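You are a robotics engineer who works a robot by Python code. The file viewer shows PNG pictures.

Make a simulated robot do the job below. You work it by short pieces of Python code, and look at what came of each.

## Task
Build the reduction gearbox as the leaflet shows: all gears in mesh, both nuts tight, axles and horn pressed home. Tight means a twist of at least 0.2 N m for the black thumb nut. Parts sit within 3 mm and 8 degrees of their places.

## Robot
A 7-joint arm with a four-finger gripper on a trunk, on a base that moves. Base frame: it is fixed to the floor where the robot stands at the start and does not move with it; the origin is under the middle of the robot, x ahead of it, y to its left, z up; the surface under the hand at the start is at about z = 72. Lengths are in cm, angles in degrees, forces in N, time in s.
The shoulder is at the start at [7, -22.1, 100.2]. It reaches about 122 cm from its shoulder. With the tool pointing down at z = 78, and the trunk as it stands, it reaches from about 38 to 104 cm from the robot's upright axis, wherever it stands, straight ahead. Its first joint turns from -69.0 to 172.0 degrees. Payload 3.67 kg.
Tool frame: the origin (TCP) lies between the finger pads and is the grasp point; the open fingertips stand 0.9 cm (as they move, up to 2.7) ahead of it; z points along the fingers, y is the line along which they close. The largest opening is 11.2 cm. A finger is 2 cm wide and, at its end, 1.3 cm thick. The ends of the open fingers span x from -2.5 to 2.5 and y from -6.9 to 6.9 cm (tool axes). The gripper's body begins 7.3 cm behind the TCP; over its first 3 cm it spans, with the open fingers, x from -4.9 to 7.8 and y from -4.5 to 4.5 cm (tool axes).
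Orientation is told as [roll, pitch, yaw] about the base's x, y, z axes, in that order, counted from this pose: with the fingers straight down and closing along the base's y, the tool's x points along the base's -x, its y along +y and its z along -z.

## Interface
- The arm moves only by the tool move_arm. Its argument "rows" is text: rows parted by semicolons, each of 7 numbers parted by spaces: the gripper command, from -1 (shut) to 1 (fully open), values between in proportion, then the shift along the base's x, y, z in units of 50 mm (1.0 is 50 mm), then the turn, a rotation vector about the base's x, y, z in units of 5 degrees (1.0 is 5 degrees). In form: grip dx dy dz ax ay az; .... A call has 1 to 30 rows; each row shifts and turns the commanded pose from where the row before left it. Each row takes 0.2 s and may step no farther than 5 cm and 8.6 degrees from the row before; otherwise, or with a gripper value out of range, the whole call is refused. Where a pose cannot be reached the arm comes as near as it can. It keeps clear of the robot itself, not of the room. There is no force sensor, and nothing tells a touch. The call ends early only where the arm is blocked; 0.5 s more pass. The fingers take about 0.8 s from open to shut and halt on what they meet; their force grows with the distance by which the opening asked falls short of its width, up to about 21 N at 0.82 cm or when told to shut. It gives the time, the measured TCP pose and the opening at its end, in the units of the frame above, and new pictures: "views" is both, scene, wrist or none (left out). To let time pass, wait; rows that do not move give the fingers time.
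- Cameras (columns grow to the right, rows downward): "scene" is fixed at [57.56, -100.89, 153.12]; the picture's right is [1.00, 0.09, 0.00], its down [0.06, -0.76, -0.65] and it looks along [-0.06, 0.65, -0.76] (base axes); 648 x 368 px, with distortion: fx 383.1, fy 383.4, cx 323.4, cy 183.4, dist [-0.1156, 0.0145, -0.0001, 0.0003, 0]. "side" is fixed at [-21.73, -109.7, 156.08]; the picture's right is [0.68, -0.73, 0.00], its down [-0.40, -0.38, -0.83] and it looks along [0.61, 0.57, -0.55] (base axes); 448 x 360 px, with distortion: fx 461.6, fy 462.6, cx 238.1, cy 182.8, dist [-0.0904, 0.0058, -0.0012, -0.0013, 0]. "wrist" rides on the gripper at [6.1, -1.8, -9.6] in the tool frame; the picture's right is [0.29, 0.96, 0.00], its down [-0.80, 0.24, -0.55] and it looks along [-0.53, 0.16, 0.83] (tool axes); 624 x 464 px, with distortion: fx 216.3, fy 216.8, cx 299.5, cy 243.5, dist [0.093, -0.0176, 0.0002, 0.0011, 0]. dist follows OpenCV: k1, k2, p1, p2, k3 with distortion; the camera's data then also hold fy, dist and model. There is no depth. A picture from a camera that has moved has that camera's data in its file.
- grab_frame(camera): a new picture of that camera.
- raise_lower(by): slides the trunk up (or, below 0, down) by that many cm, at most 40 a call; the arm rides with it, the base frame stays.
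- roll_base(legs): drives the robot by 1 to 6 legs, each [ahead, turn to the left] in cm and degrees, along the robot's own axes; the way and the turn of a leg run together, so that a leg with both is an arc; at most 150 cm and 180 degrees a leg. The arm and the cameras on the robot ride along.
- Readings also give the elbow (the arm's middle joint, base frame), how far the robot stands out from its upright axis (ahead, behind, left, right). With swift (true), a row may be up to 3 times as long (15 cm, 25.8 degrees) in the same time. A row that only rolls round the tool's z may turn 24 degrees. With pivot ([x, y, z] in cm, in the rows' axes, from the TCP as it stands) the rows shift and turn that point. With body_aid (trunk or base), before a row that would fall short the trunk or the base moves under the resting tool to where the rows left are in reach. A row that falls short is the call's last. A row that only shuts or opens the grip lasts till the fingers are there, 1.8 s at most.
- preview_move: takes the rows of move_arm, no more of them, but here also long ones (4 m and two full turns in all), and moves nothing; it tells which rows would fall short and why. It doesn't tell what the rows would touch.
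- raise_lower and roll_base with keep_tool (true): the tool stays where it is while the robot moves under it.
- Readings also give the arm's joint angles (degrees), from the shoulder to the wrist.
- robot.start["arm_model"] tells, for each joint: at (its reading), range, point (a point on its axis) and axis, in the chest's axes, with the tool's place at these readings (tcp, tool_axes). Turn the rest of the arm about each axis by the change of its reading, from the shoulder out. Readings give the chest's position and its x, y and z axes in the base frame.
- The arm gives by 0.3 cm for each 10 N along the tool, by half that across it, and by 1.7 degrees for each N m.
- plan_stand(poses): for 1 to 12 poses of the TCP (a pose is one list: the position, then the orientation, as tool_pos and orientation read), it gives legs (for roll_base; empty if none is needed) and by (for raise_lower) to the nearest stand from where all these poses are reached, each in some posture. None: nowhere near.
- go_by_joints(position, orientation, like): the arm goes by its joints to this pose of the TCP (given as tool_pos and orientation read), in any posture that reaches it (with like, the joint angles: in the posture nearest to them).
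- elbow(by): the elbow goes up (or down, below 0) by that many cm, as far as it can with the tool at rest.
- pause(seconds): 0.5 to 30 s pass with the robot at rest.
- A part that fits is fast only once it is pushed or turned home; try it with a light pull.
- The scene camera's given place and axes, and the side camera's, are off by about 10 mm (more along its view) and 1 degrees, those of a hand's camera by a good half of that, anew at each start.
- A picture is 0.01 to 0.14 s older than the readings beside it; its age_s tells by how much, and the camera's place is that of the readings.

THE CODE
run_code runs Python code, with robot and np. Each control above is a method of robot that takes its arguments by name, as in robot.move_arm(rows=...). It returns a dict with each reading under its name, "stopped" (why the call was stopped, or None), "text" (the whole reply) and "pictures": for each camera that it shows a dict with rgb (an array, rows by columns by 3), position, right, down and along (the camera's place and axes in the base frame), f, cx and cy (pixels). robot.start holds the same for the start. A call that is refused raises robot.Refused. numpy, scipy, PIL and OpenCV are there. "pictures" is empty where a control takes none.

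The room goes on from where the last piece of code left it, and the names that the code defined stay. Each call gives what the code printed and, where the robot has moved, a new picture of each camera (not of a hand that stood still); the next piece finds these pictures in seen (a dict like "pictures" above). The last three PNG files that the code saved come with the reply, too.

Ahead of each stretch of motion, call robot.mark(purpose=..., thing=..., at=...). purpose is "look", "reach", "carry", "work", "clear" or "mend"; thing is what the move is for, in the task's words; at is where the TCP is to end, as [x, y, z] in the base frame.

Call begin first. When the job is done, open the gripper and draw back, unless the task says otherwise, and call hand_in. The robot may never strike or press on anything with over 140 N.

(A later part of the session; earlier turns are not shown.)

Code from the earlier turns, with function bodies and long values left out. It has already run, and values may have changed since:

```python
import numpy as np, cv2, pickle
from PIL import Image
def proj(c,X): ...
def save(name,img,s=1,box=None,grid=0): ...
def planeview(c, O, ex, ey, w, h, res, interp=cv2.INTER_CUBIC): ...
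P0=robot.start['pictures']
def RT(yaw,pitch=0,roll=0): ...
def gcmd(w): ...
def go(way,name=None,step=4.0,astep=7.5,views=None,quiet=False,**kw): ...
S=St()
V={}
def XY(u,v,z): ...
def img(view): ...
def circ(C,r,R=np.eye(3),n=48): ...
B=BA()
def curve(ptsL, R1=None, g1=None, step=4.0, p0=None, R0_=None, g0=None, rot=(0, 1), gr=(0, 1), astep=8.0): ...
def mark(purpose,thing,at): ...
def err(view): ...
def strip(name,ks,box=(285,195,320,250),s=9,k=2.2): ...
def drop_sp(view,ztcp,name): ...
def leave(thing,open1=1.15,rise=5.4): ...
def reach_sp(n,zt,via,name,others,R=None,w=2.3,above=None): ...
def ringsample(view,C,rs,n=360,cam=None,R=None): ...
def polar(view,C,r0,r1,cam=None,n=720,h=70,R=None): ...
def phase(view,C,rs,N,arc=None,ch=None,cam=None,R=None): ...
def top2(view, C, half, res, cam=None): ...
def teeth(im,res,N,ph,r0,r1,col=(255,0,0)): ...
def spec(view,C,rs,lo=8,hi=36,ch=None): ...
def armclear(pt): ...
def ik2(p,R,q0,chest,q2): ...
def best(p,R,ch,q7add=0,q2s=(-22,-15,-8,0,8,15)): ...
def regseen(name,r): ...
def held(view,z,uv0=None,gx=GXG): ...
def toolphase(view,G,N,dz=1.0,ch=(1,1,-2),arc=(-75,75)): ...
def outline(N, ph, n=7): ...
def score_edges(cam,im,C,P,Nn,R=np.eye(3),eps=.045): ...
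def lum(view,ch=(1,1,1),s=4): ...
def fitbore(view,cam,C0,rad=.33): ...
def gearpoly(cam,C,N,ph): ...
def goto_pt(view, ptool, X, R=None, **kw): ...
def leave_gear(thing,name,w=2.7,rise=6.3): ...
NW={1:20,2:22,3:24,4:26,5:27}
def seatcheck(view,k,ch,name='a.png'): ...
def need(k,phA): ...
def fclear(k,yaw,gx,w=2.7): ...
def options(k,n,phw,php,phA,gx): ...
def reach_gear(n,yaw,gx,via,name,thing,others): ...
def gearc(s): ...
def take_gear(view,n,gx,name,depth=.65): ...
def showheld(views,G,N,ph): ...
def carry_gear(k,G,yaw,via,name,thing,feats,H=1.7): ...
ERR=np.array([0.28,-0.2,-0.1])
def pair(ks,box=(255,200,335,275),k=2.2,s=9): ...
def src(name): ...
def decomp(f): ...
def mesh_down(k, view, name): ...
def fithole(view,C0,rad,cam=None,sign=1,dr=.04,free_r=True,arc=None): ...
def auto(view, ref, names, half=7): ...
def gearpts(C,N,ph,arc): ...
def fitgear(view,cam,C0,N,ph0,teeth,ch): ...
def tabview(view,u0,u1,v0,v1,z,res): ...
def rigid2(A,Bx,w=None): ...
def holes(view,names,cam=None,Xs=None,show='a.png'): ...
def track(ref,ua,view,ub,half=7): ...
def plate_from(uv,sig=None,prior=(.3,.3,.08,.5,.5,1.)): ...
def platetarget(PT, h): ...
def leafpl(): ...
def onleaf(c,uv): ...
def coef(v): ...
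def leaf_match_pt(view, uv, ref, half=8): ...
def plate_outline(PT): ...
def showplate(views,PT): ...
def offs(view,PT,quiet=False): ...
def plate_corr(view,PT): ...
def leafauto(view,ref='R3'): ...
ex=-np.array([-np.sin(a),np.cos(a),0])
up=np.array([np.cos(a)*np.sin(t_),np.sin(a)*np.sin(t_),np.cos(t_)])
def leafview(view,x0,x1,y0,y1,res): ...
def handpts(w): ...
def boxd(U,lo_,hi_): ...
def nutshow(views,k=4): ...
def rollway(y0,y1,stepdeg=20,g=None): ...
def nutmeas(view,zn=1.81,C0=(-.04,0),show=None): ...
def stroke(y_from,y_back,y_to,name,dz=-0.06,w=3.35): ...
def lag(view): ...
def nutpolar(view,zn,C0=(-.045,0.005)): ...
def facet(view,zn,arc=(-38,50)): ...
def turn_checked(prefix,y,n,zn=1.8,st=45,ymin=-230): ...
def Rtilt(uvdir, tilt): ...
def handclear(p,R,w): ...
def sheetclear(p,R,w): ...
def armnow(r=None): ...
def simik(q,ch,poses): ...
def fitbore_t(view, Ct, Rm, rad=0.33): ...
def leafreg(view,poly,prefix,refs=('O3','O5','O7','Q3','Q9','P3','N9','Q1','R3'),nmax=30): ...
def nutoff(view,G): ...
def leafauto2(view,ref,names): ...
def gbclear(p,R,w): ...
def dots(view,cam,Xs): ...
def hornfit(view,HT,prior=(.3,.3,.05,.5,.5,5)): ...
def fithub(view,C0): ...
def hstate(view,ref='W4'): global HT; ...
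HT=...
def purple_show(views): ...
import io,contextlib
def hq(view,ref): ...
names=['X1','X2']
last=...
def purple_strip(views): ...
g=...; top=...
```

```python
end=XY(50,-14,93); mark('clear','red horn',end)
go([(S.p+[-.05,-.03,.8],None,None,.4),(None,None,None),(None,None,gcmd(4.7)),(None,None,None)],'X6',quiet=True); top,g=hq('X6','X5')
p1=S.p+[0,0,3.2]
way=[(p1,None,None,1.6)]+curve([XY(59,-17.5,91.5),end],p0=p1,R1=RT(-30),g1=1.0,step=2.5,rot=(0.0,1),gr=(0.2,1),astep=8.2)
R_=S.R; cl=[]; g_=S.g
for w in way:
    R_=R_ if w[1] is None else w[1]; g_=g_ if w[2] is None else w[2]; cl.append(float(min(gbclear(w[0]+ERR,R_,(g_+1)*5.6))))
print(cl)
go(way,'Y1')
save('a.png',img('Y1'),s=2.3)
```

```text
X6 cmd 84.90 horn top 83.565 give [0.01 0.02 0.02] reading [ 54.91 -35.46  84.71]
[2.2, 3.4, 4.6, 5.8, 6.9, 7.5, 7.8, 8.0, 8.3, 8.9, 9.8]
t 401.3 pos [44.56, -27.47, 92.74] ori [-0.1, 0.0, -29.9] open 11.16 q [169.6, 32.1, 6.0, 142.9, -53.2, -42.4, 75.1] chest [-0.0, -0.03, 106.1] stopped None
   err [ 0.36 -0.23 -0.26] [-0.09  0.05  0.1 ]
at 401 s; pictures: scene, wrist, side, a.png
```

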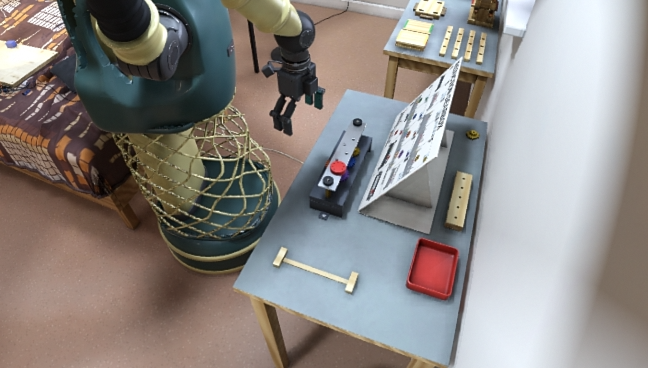

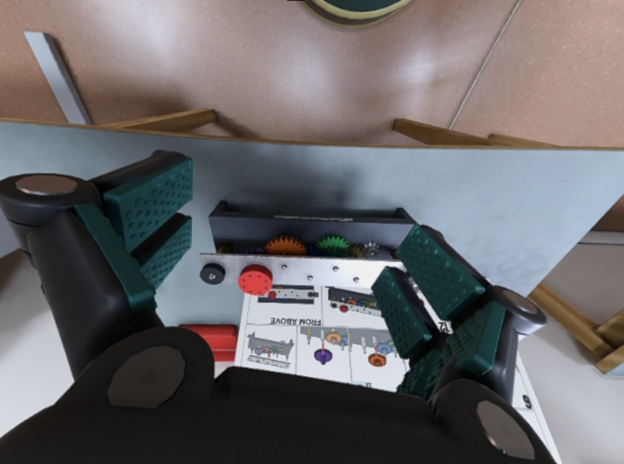

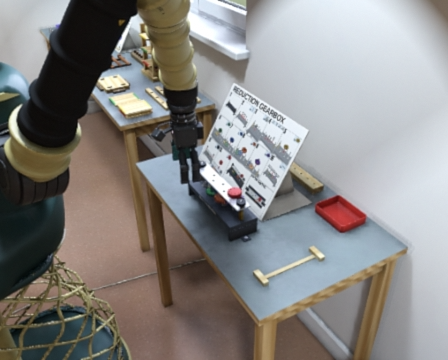

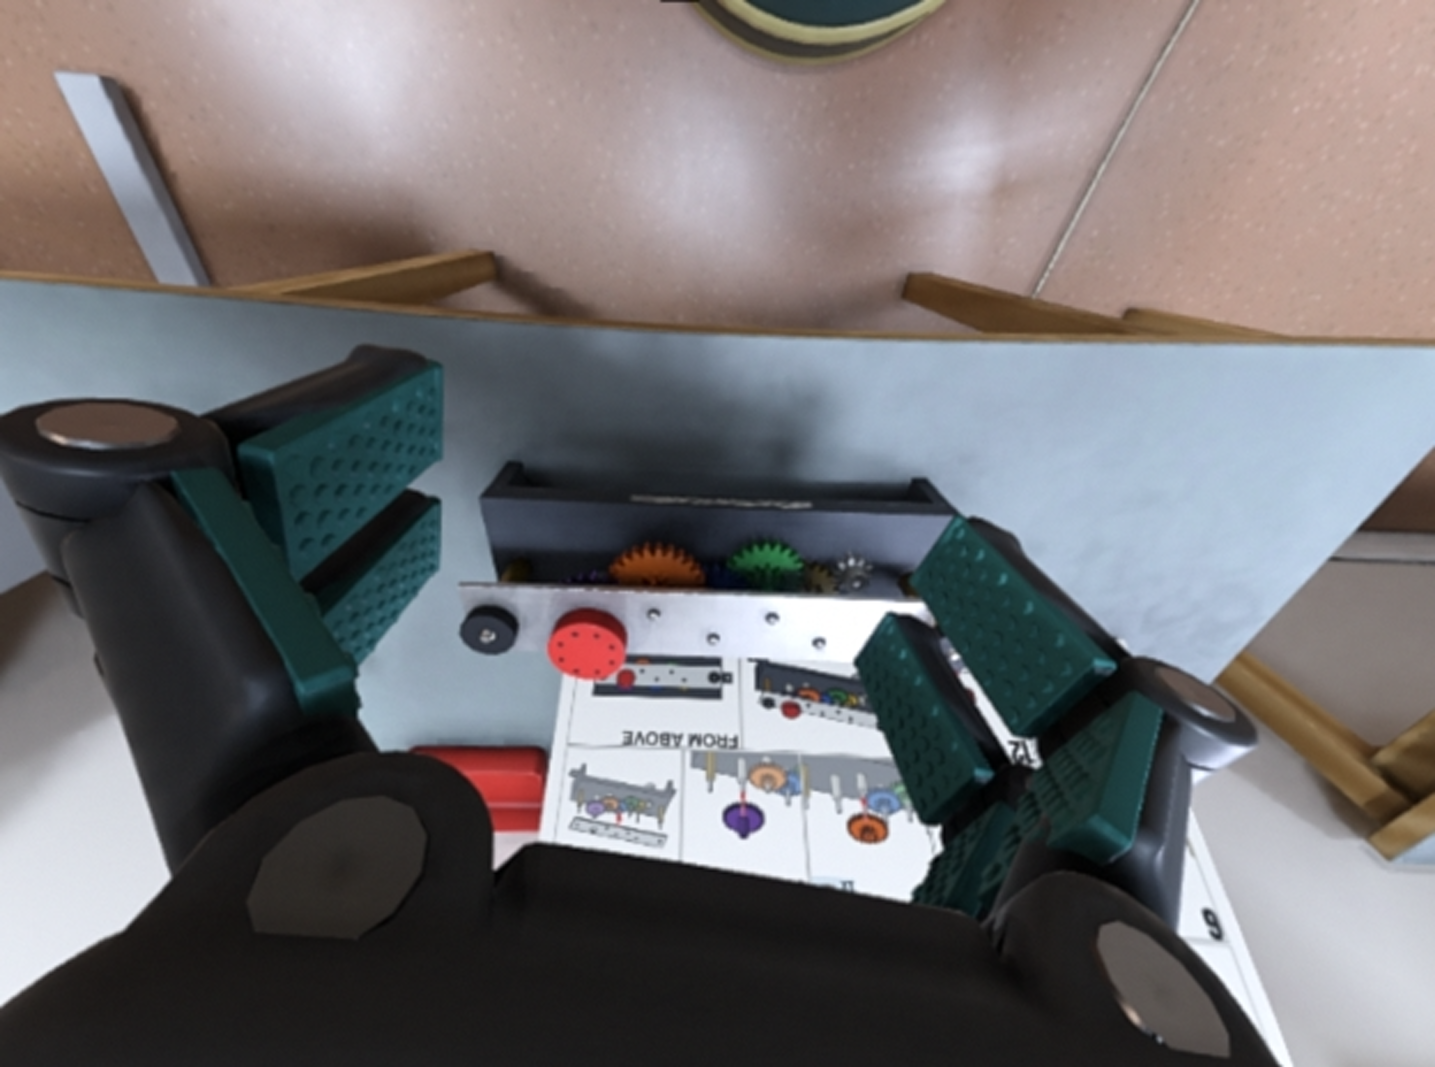

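```python
LFY=leafreg('Y1',[[245,290],[365,295],[395,385],[240,368]],'Y',refs=('O3','O5','O7','Q3','Q9','P3','N9','R3','W3'))
c=B.cam('Y1'); zp=B.par['zp']; polys=[]
for k in range(1,6):
    C=np.array([*B.X['h%d'%k][:2],zp+.8*(k-1)+.7]); polys.append(proj(c,circ(C,NW[k]/10+.2)))
polys+=[proj(c,circ([*B.X['hub'][:2],83.56],1.97)),proj(c,circ([*B.X['studR'][:2],83.33],1.33))]+[proj(c,circ(B.X['t%d'%k],.2)) for k in range(1,5)]
im=img('Y1'); g_=(255*np.clip(im/200.,0,1)**.6).astype(np.uint8)
s=6.5; x0,y0=190,222
A=cv2.resize(g_[y0:300,x0:405],None,fx=s,fy=s,interpolation=cv2.INTER_CUBIC); A2=A.copy()
for q in polys: cv2.polylines(A2,[np.round(((q-[x0,y0]+.5)*s-.5)*16).astype(np.int32)],False,(0,255,255),1,cv2.LINE_AA,4)
Image.fromarray(np.vstack([A,A2])).save('a.png')
a=P0['scene']['rgb'][80:368,220:500]; b=seen['scene']['rgb'][80:368,220:500]
Image.fromarray(cv2.resize(np.hstack([a,b]),None,fx=2.6,fy=2.6,interpolation=cv2.INTER_CUBIC)).save('b.png')
```

```text
9 points, median shift [0.11 0.11] [ 0.001  0.009  0.009  0.017 -0.016  0.003]
at 401 s; pictures: a.png, b.png
```

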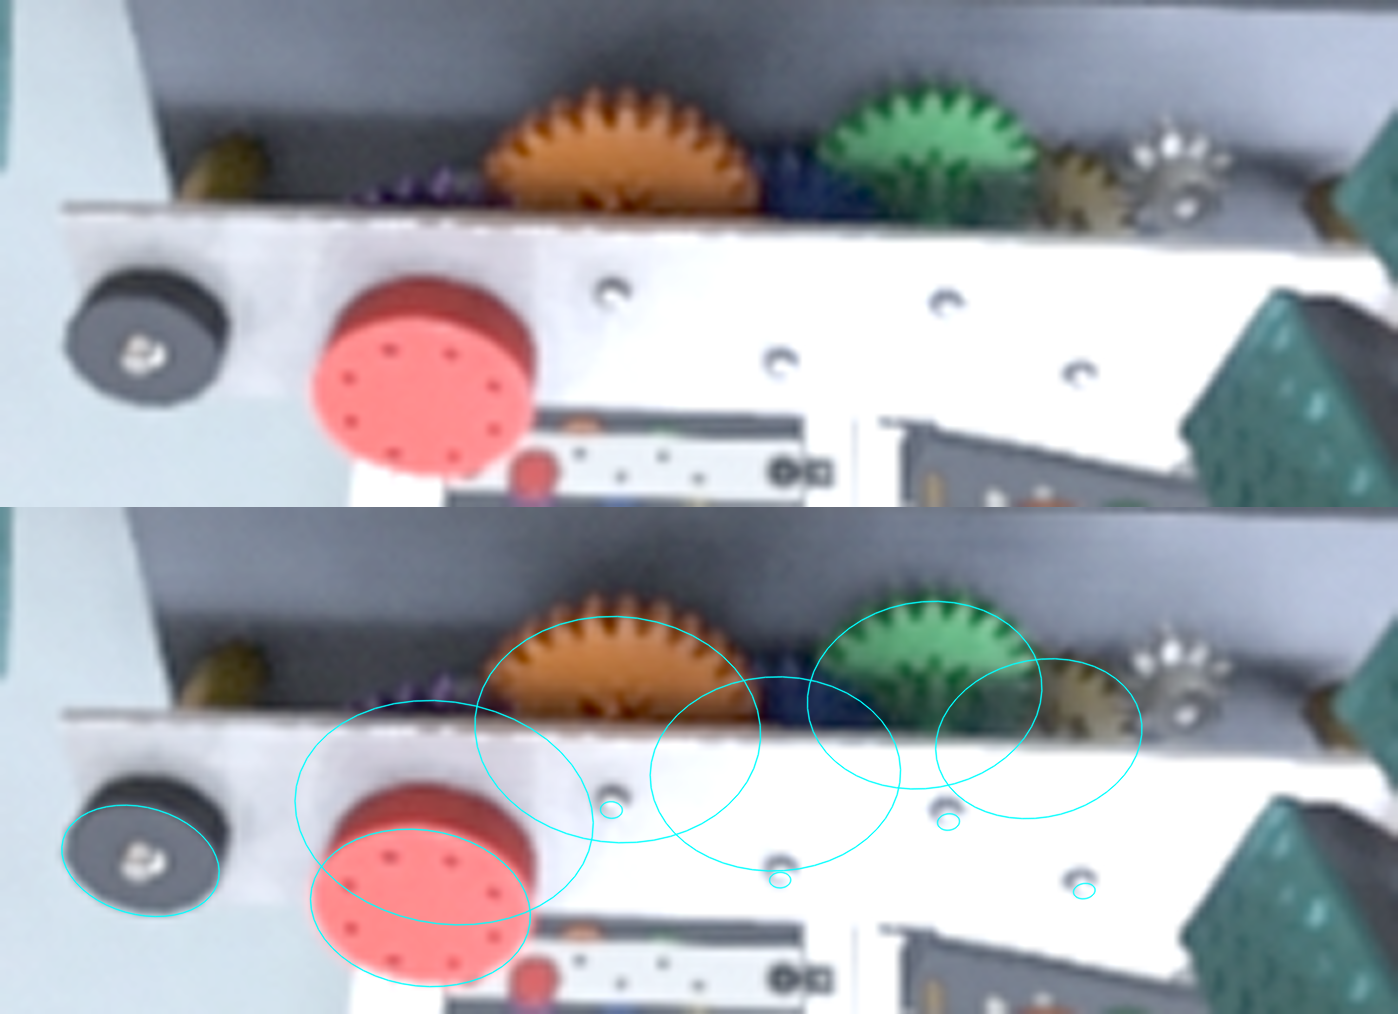

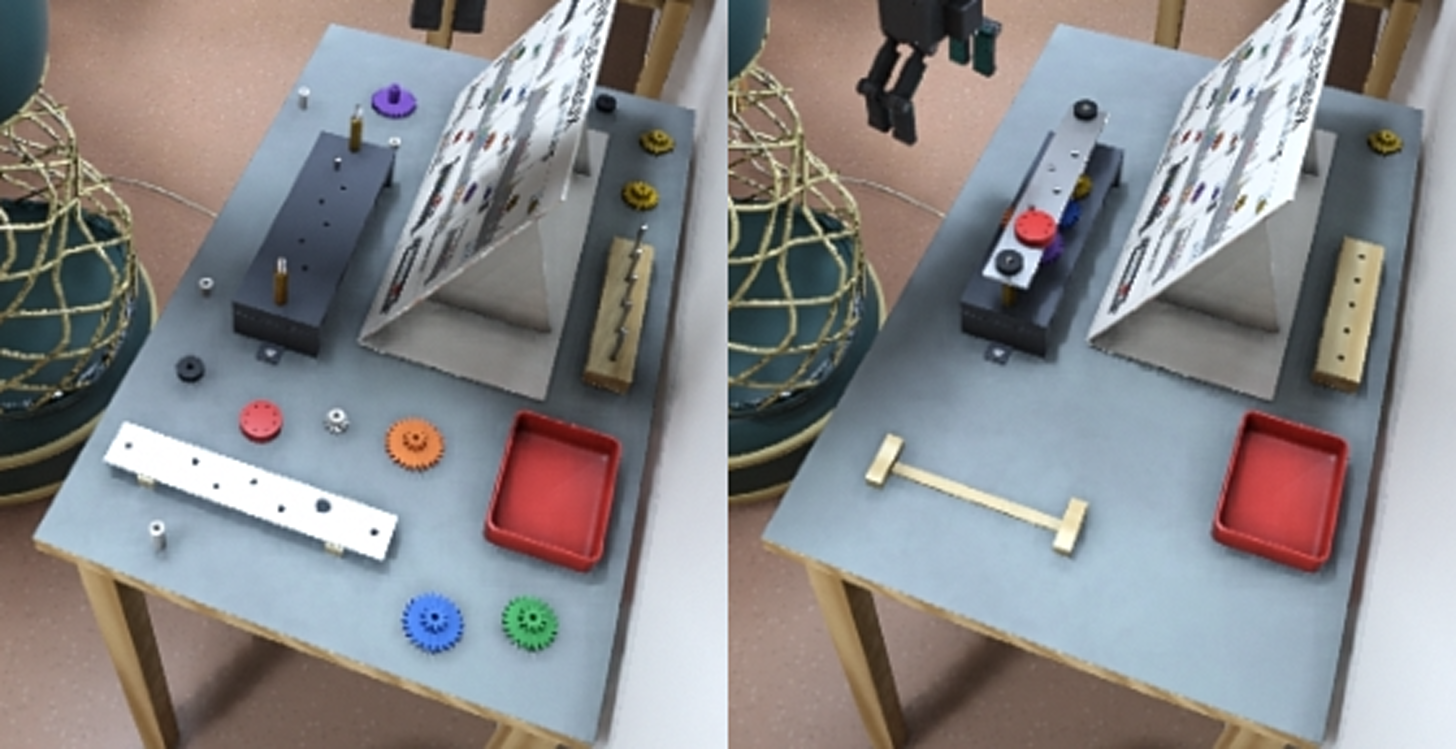

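```python
O,n=leafpl()
Image.fromarray(leafview('L1',-21,23,-0.5,31.5,32)).save('a.png')
Image.fromarray(leafview('L2',-21,23,-0.5,31.5,32)).save('b.png')
c=B.cam('side'); c['rgb']=seen['side']['rgb']; Image.fromarray(planeview(c,O+ex*-21+up*31.5,ex,-up,44,32,22)).save('c.png')
```

```text
at 401 s; pictures: a.png, b.png, c.png
```

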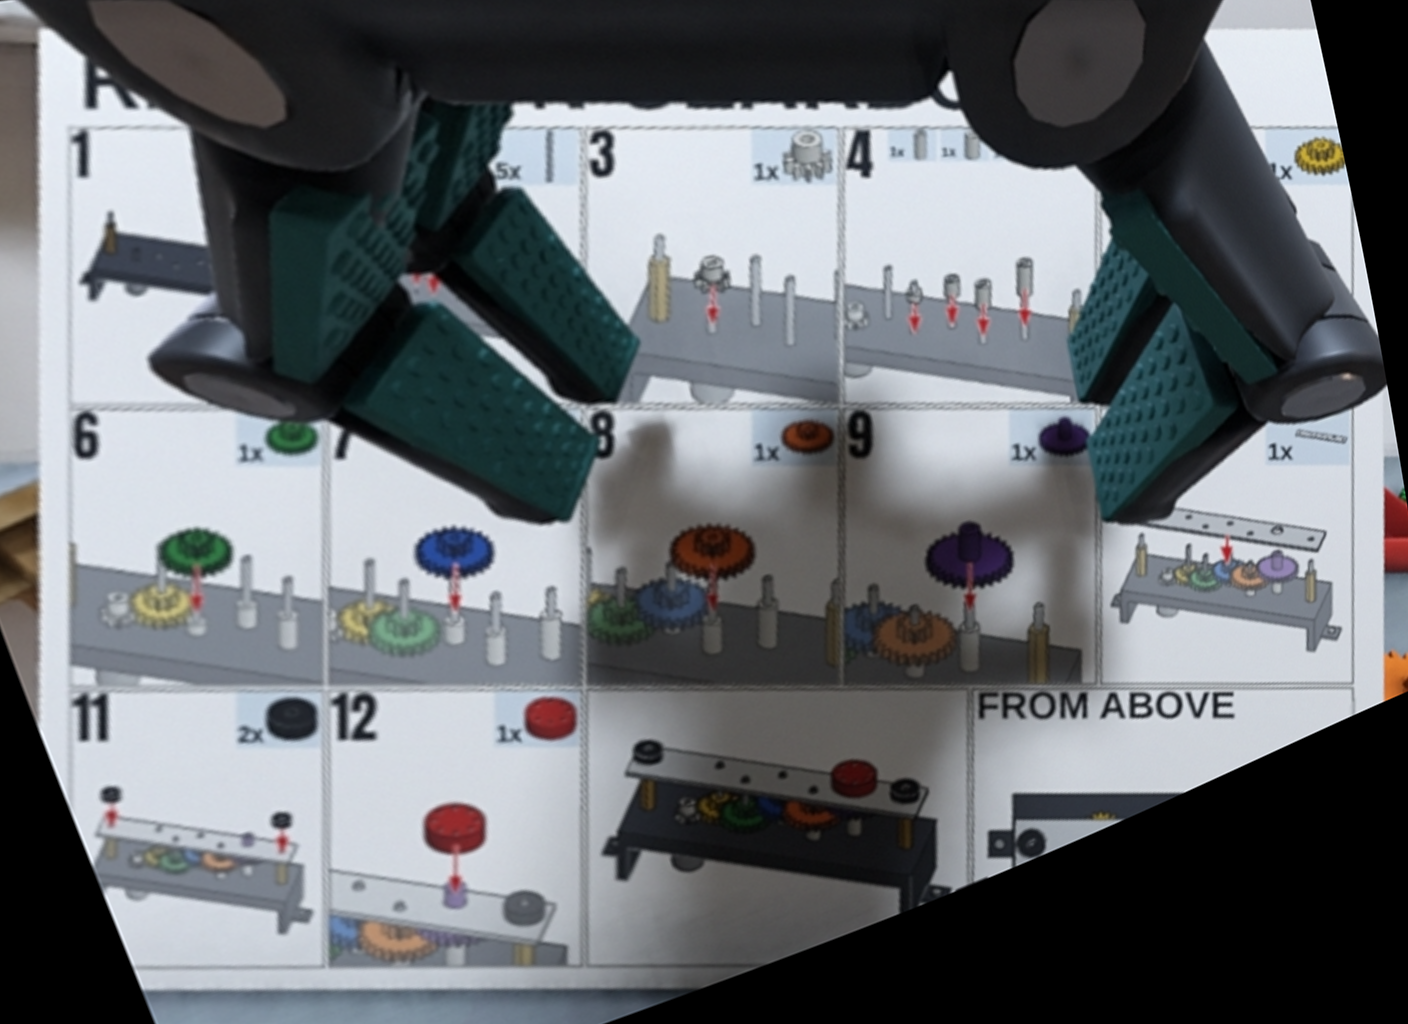

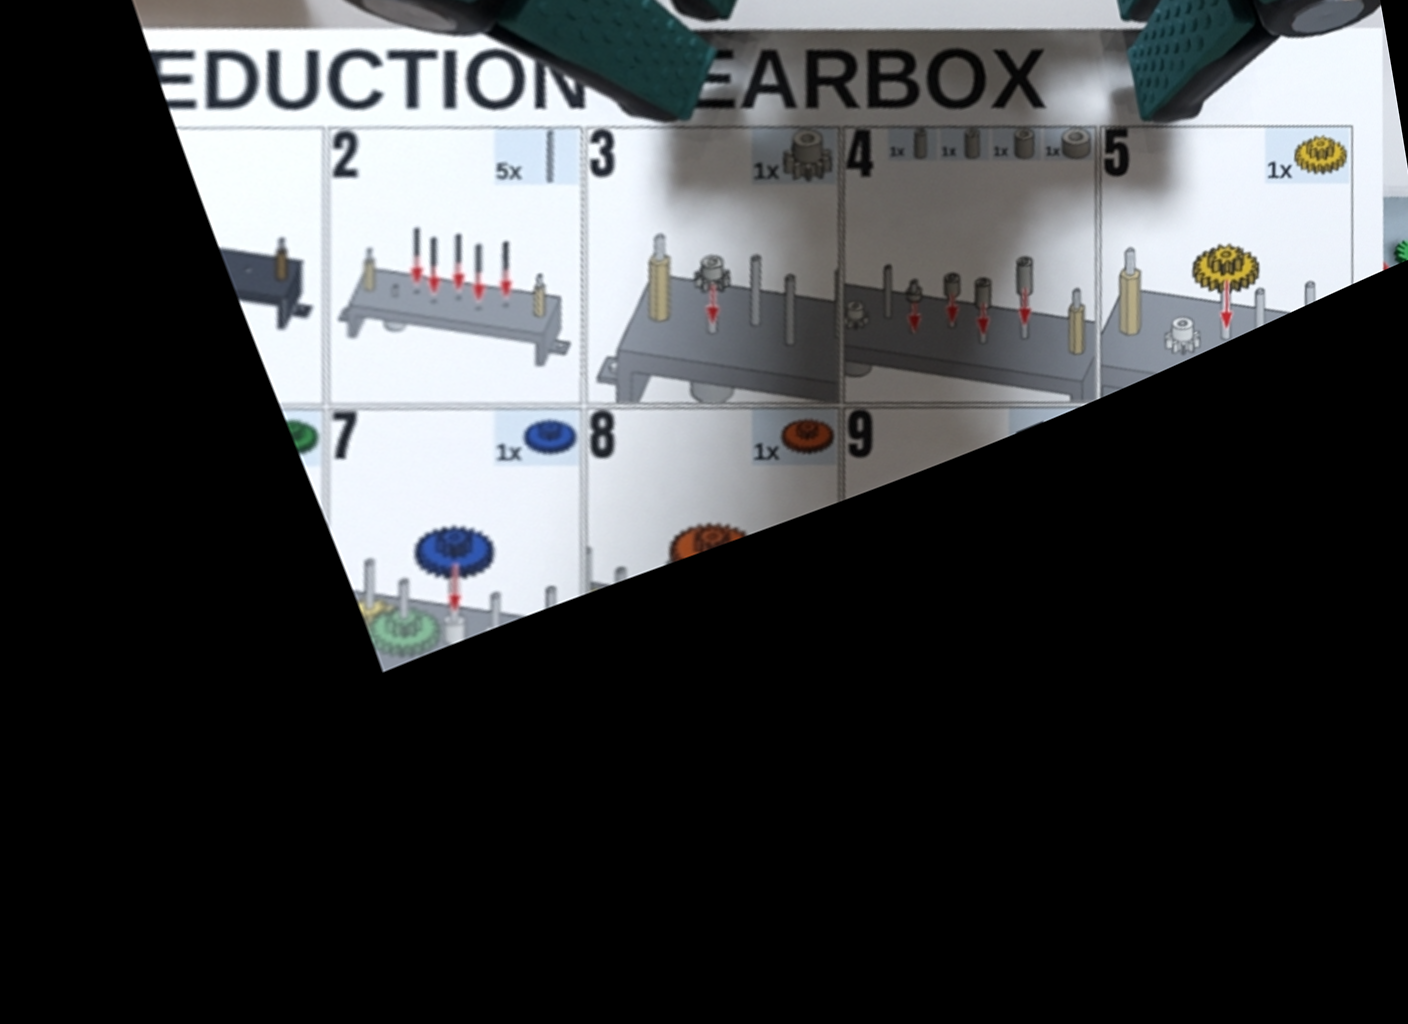

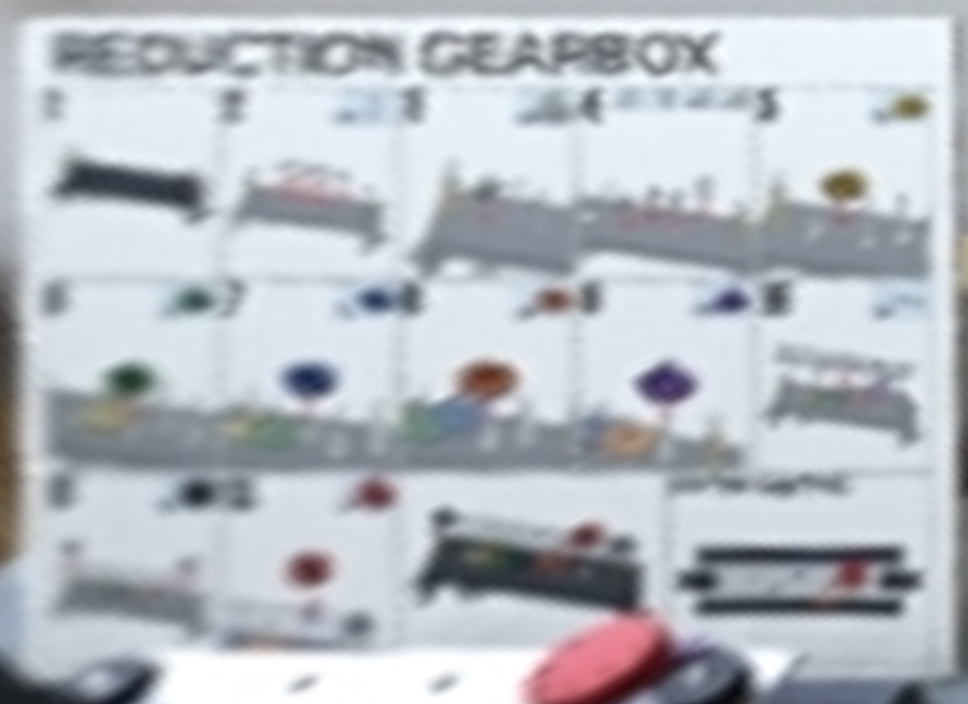

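Request:
hand_in()

```text
Handed in.
```

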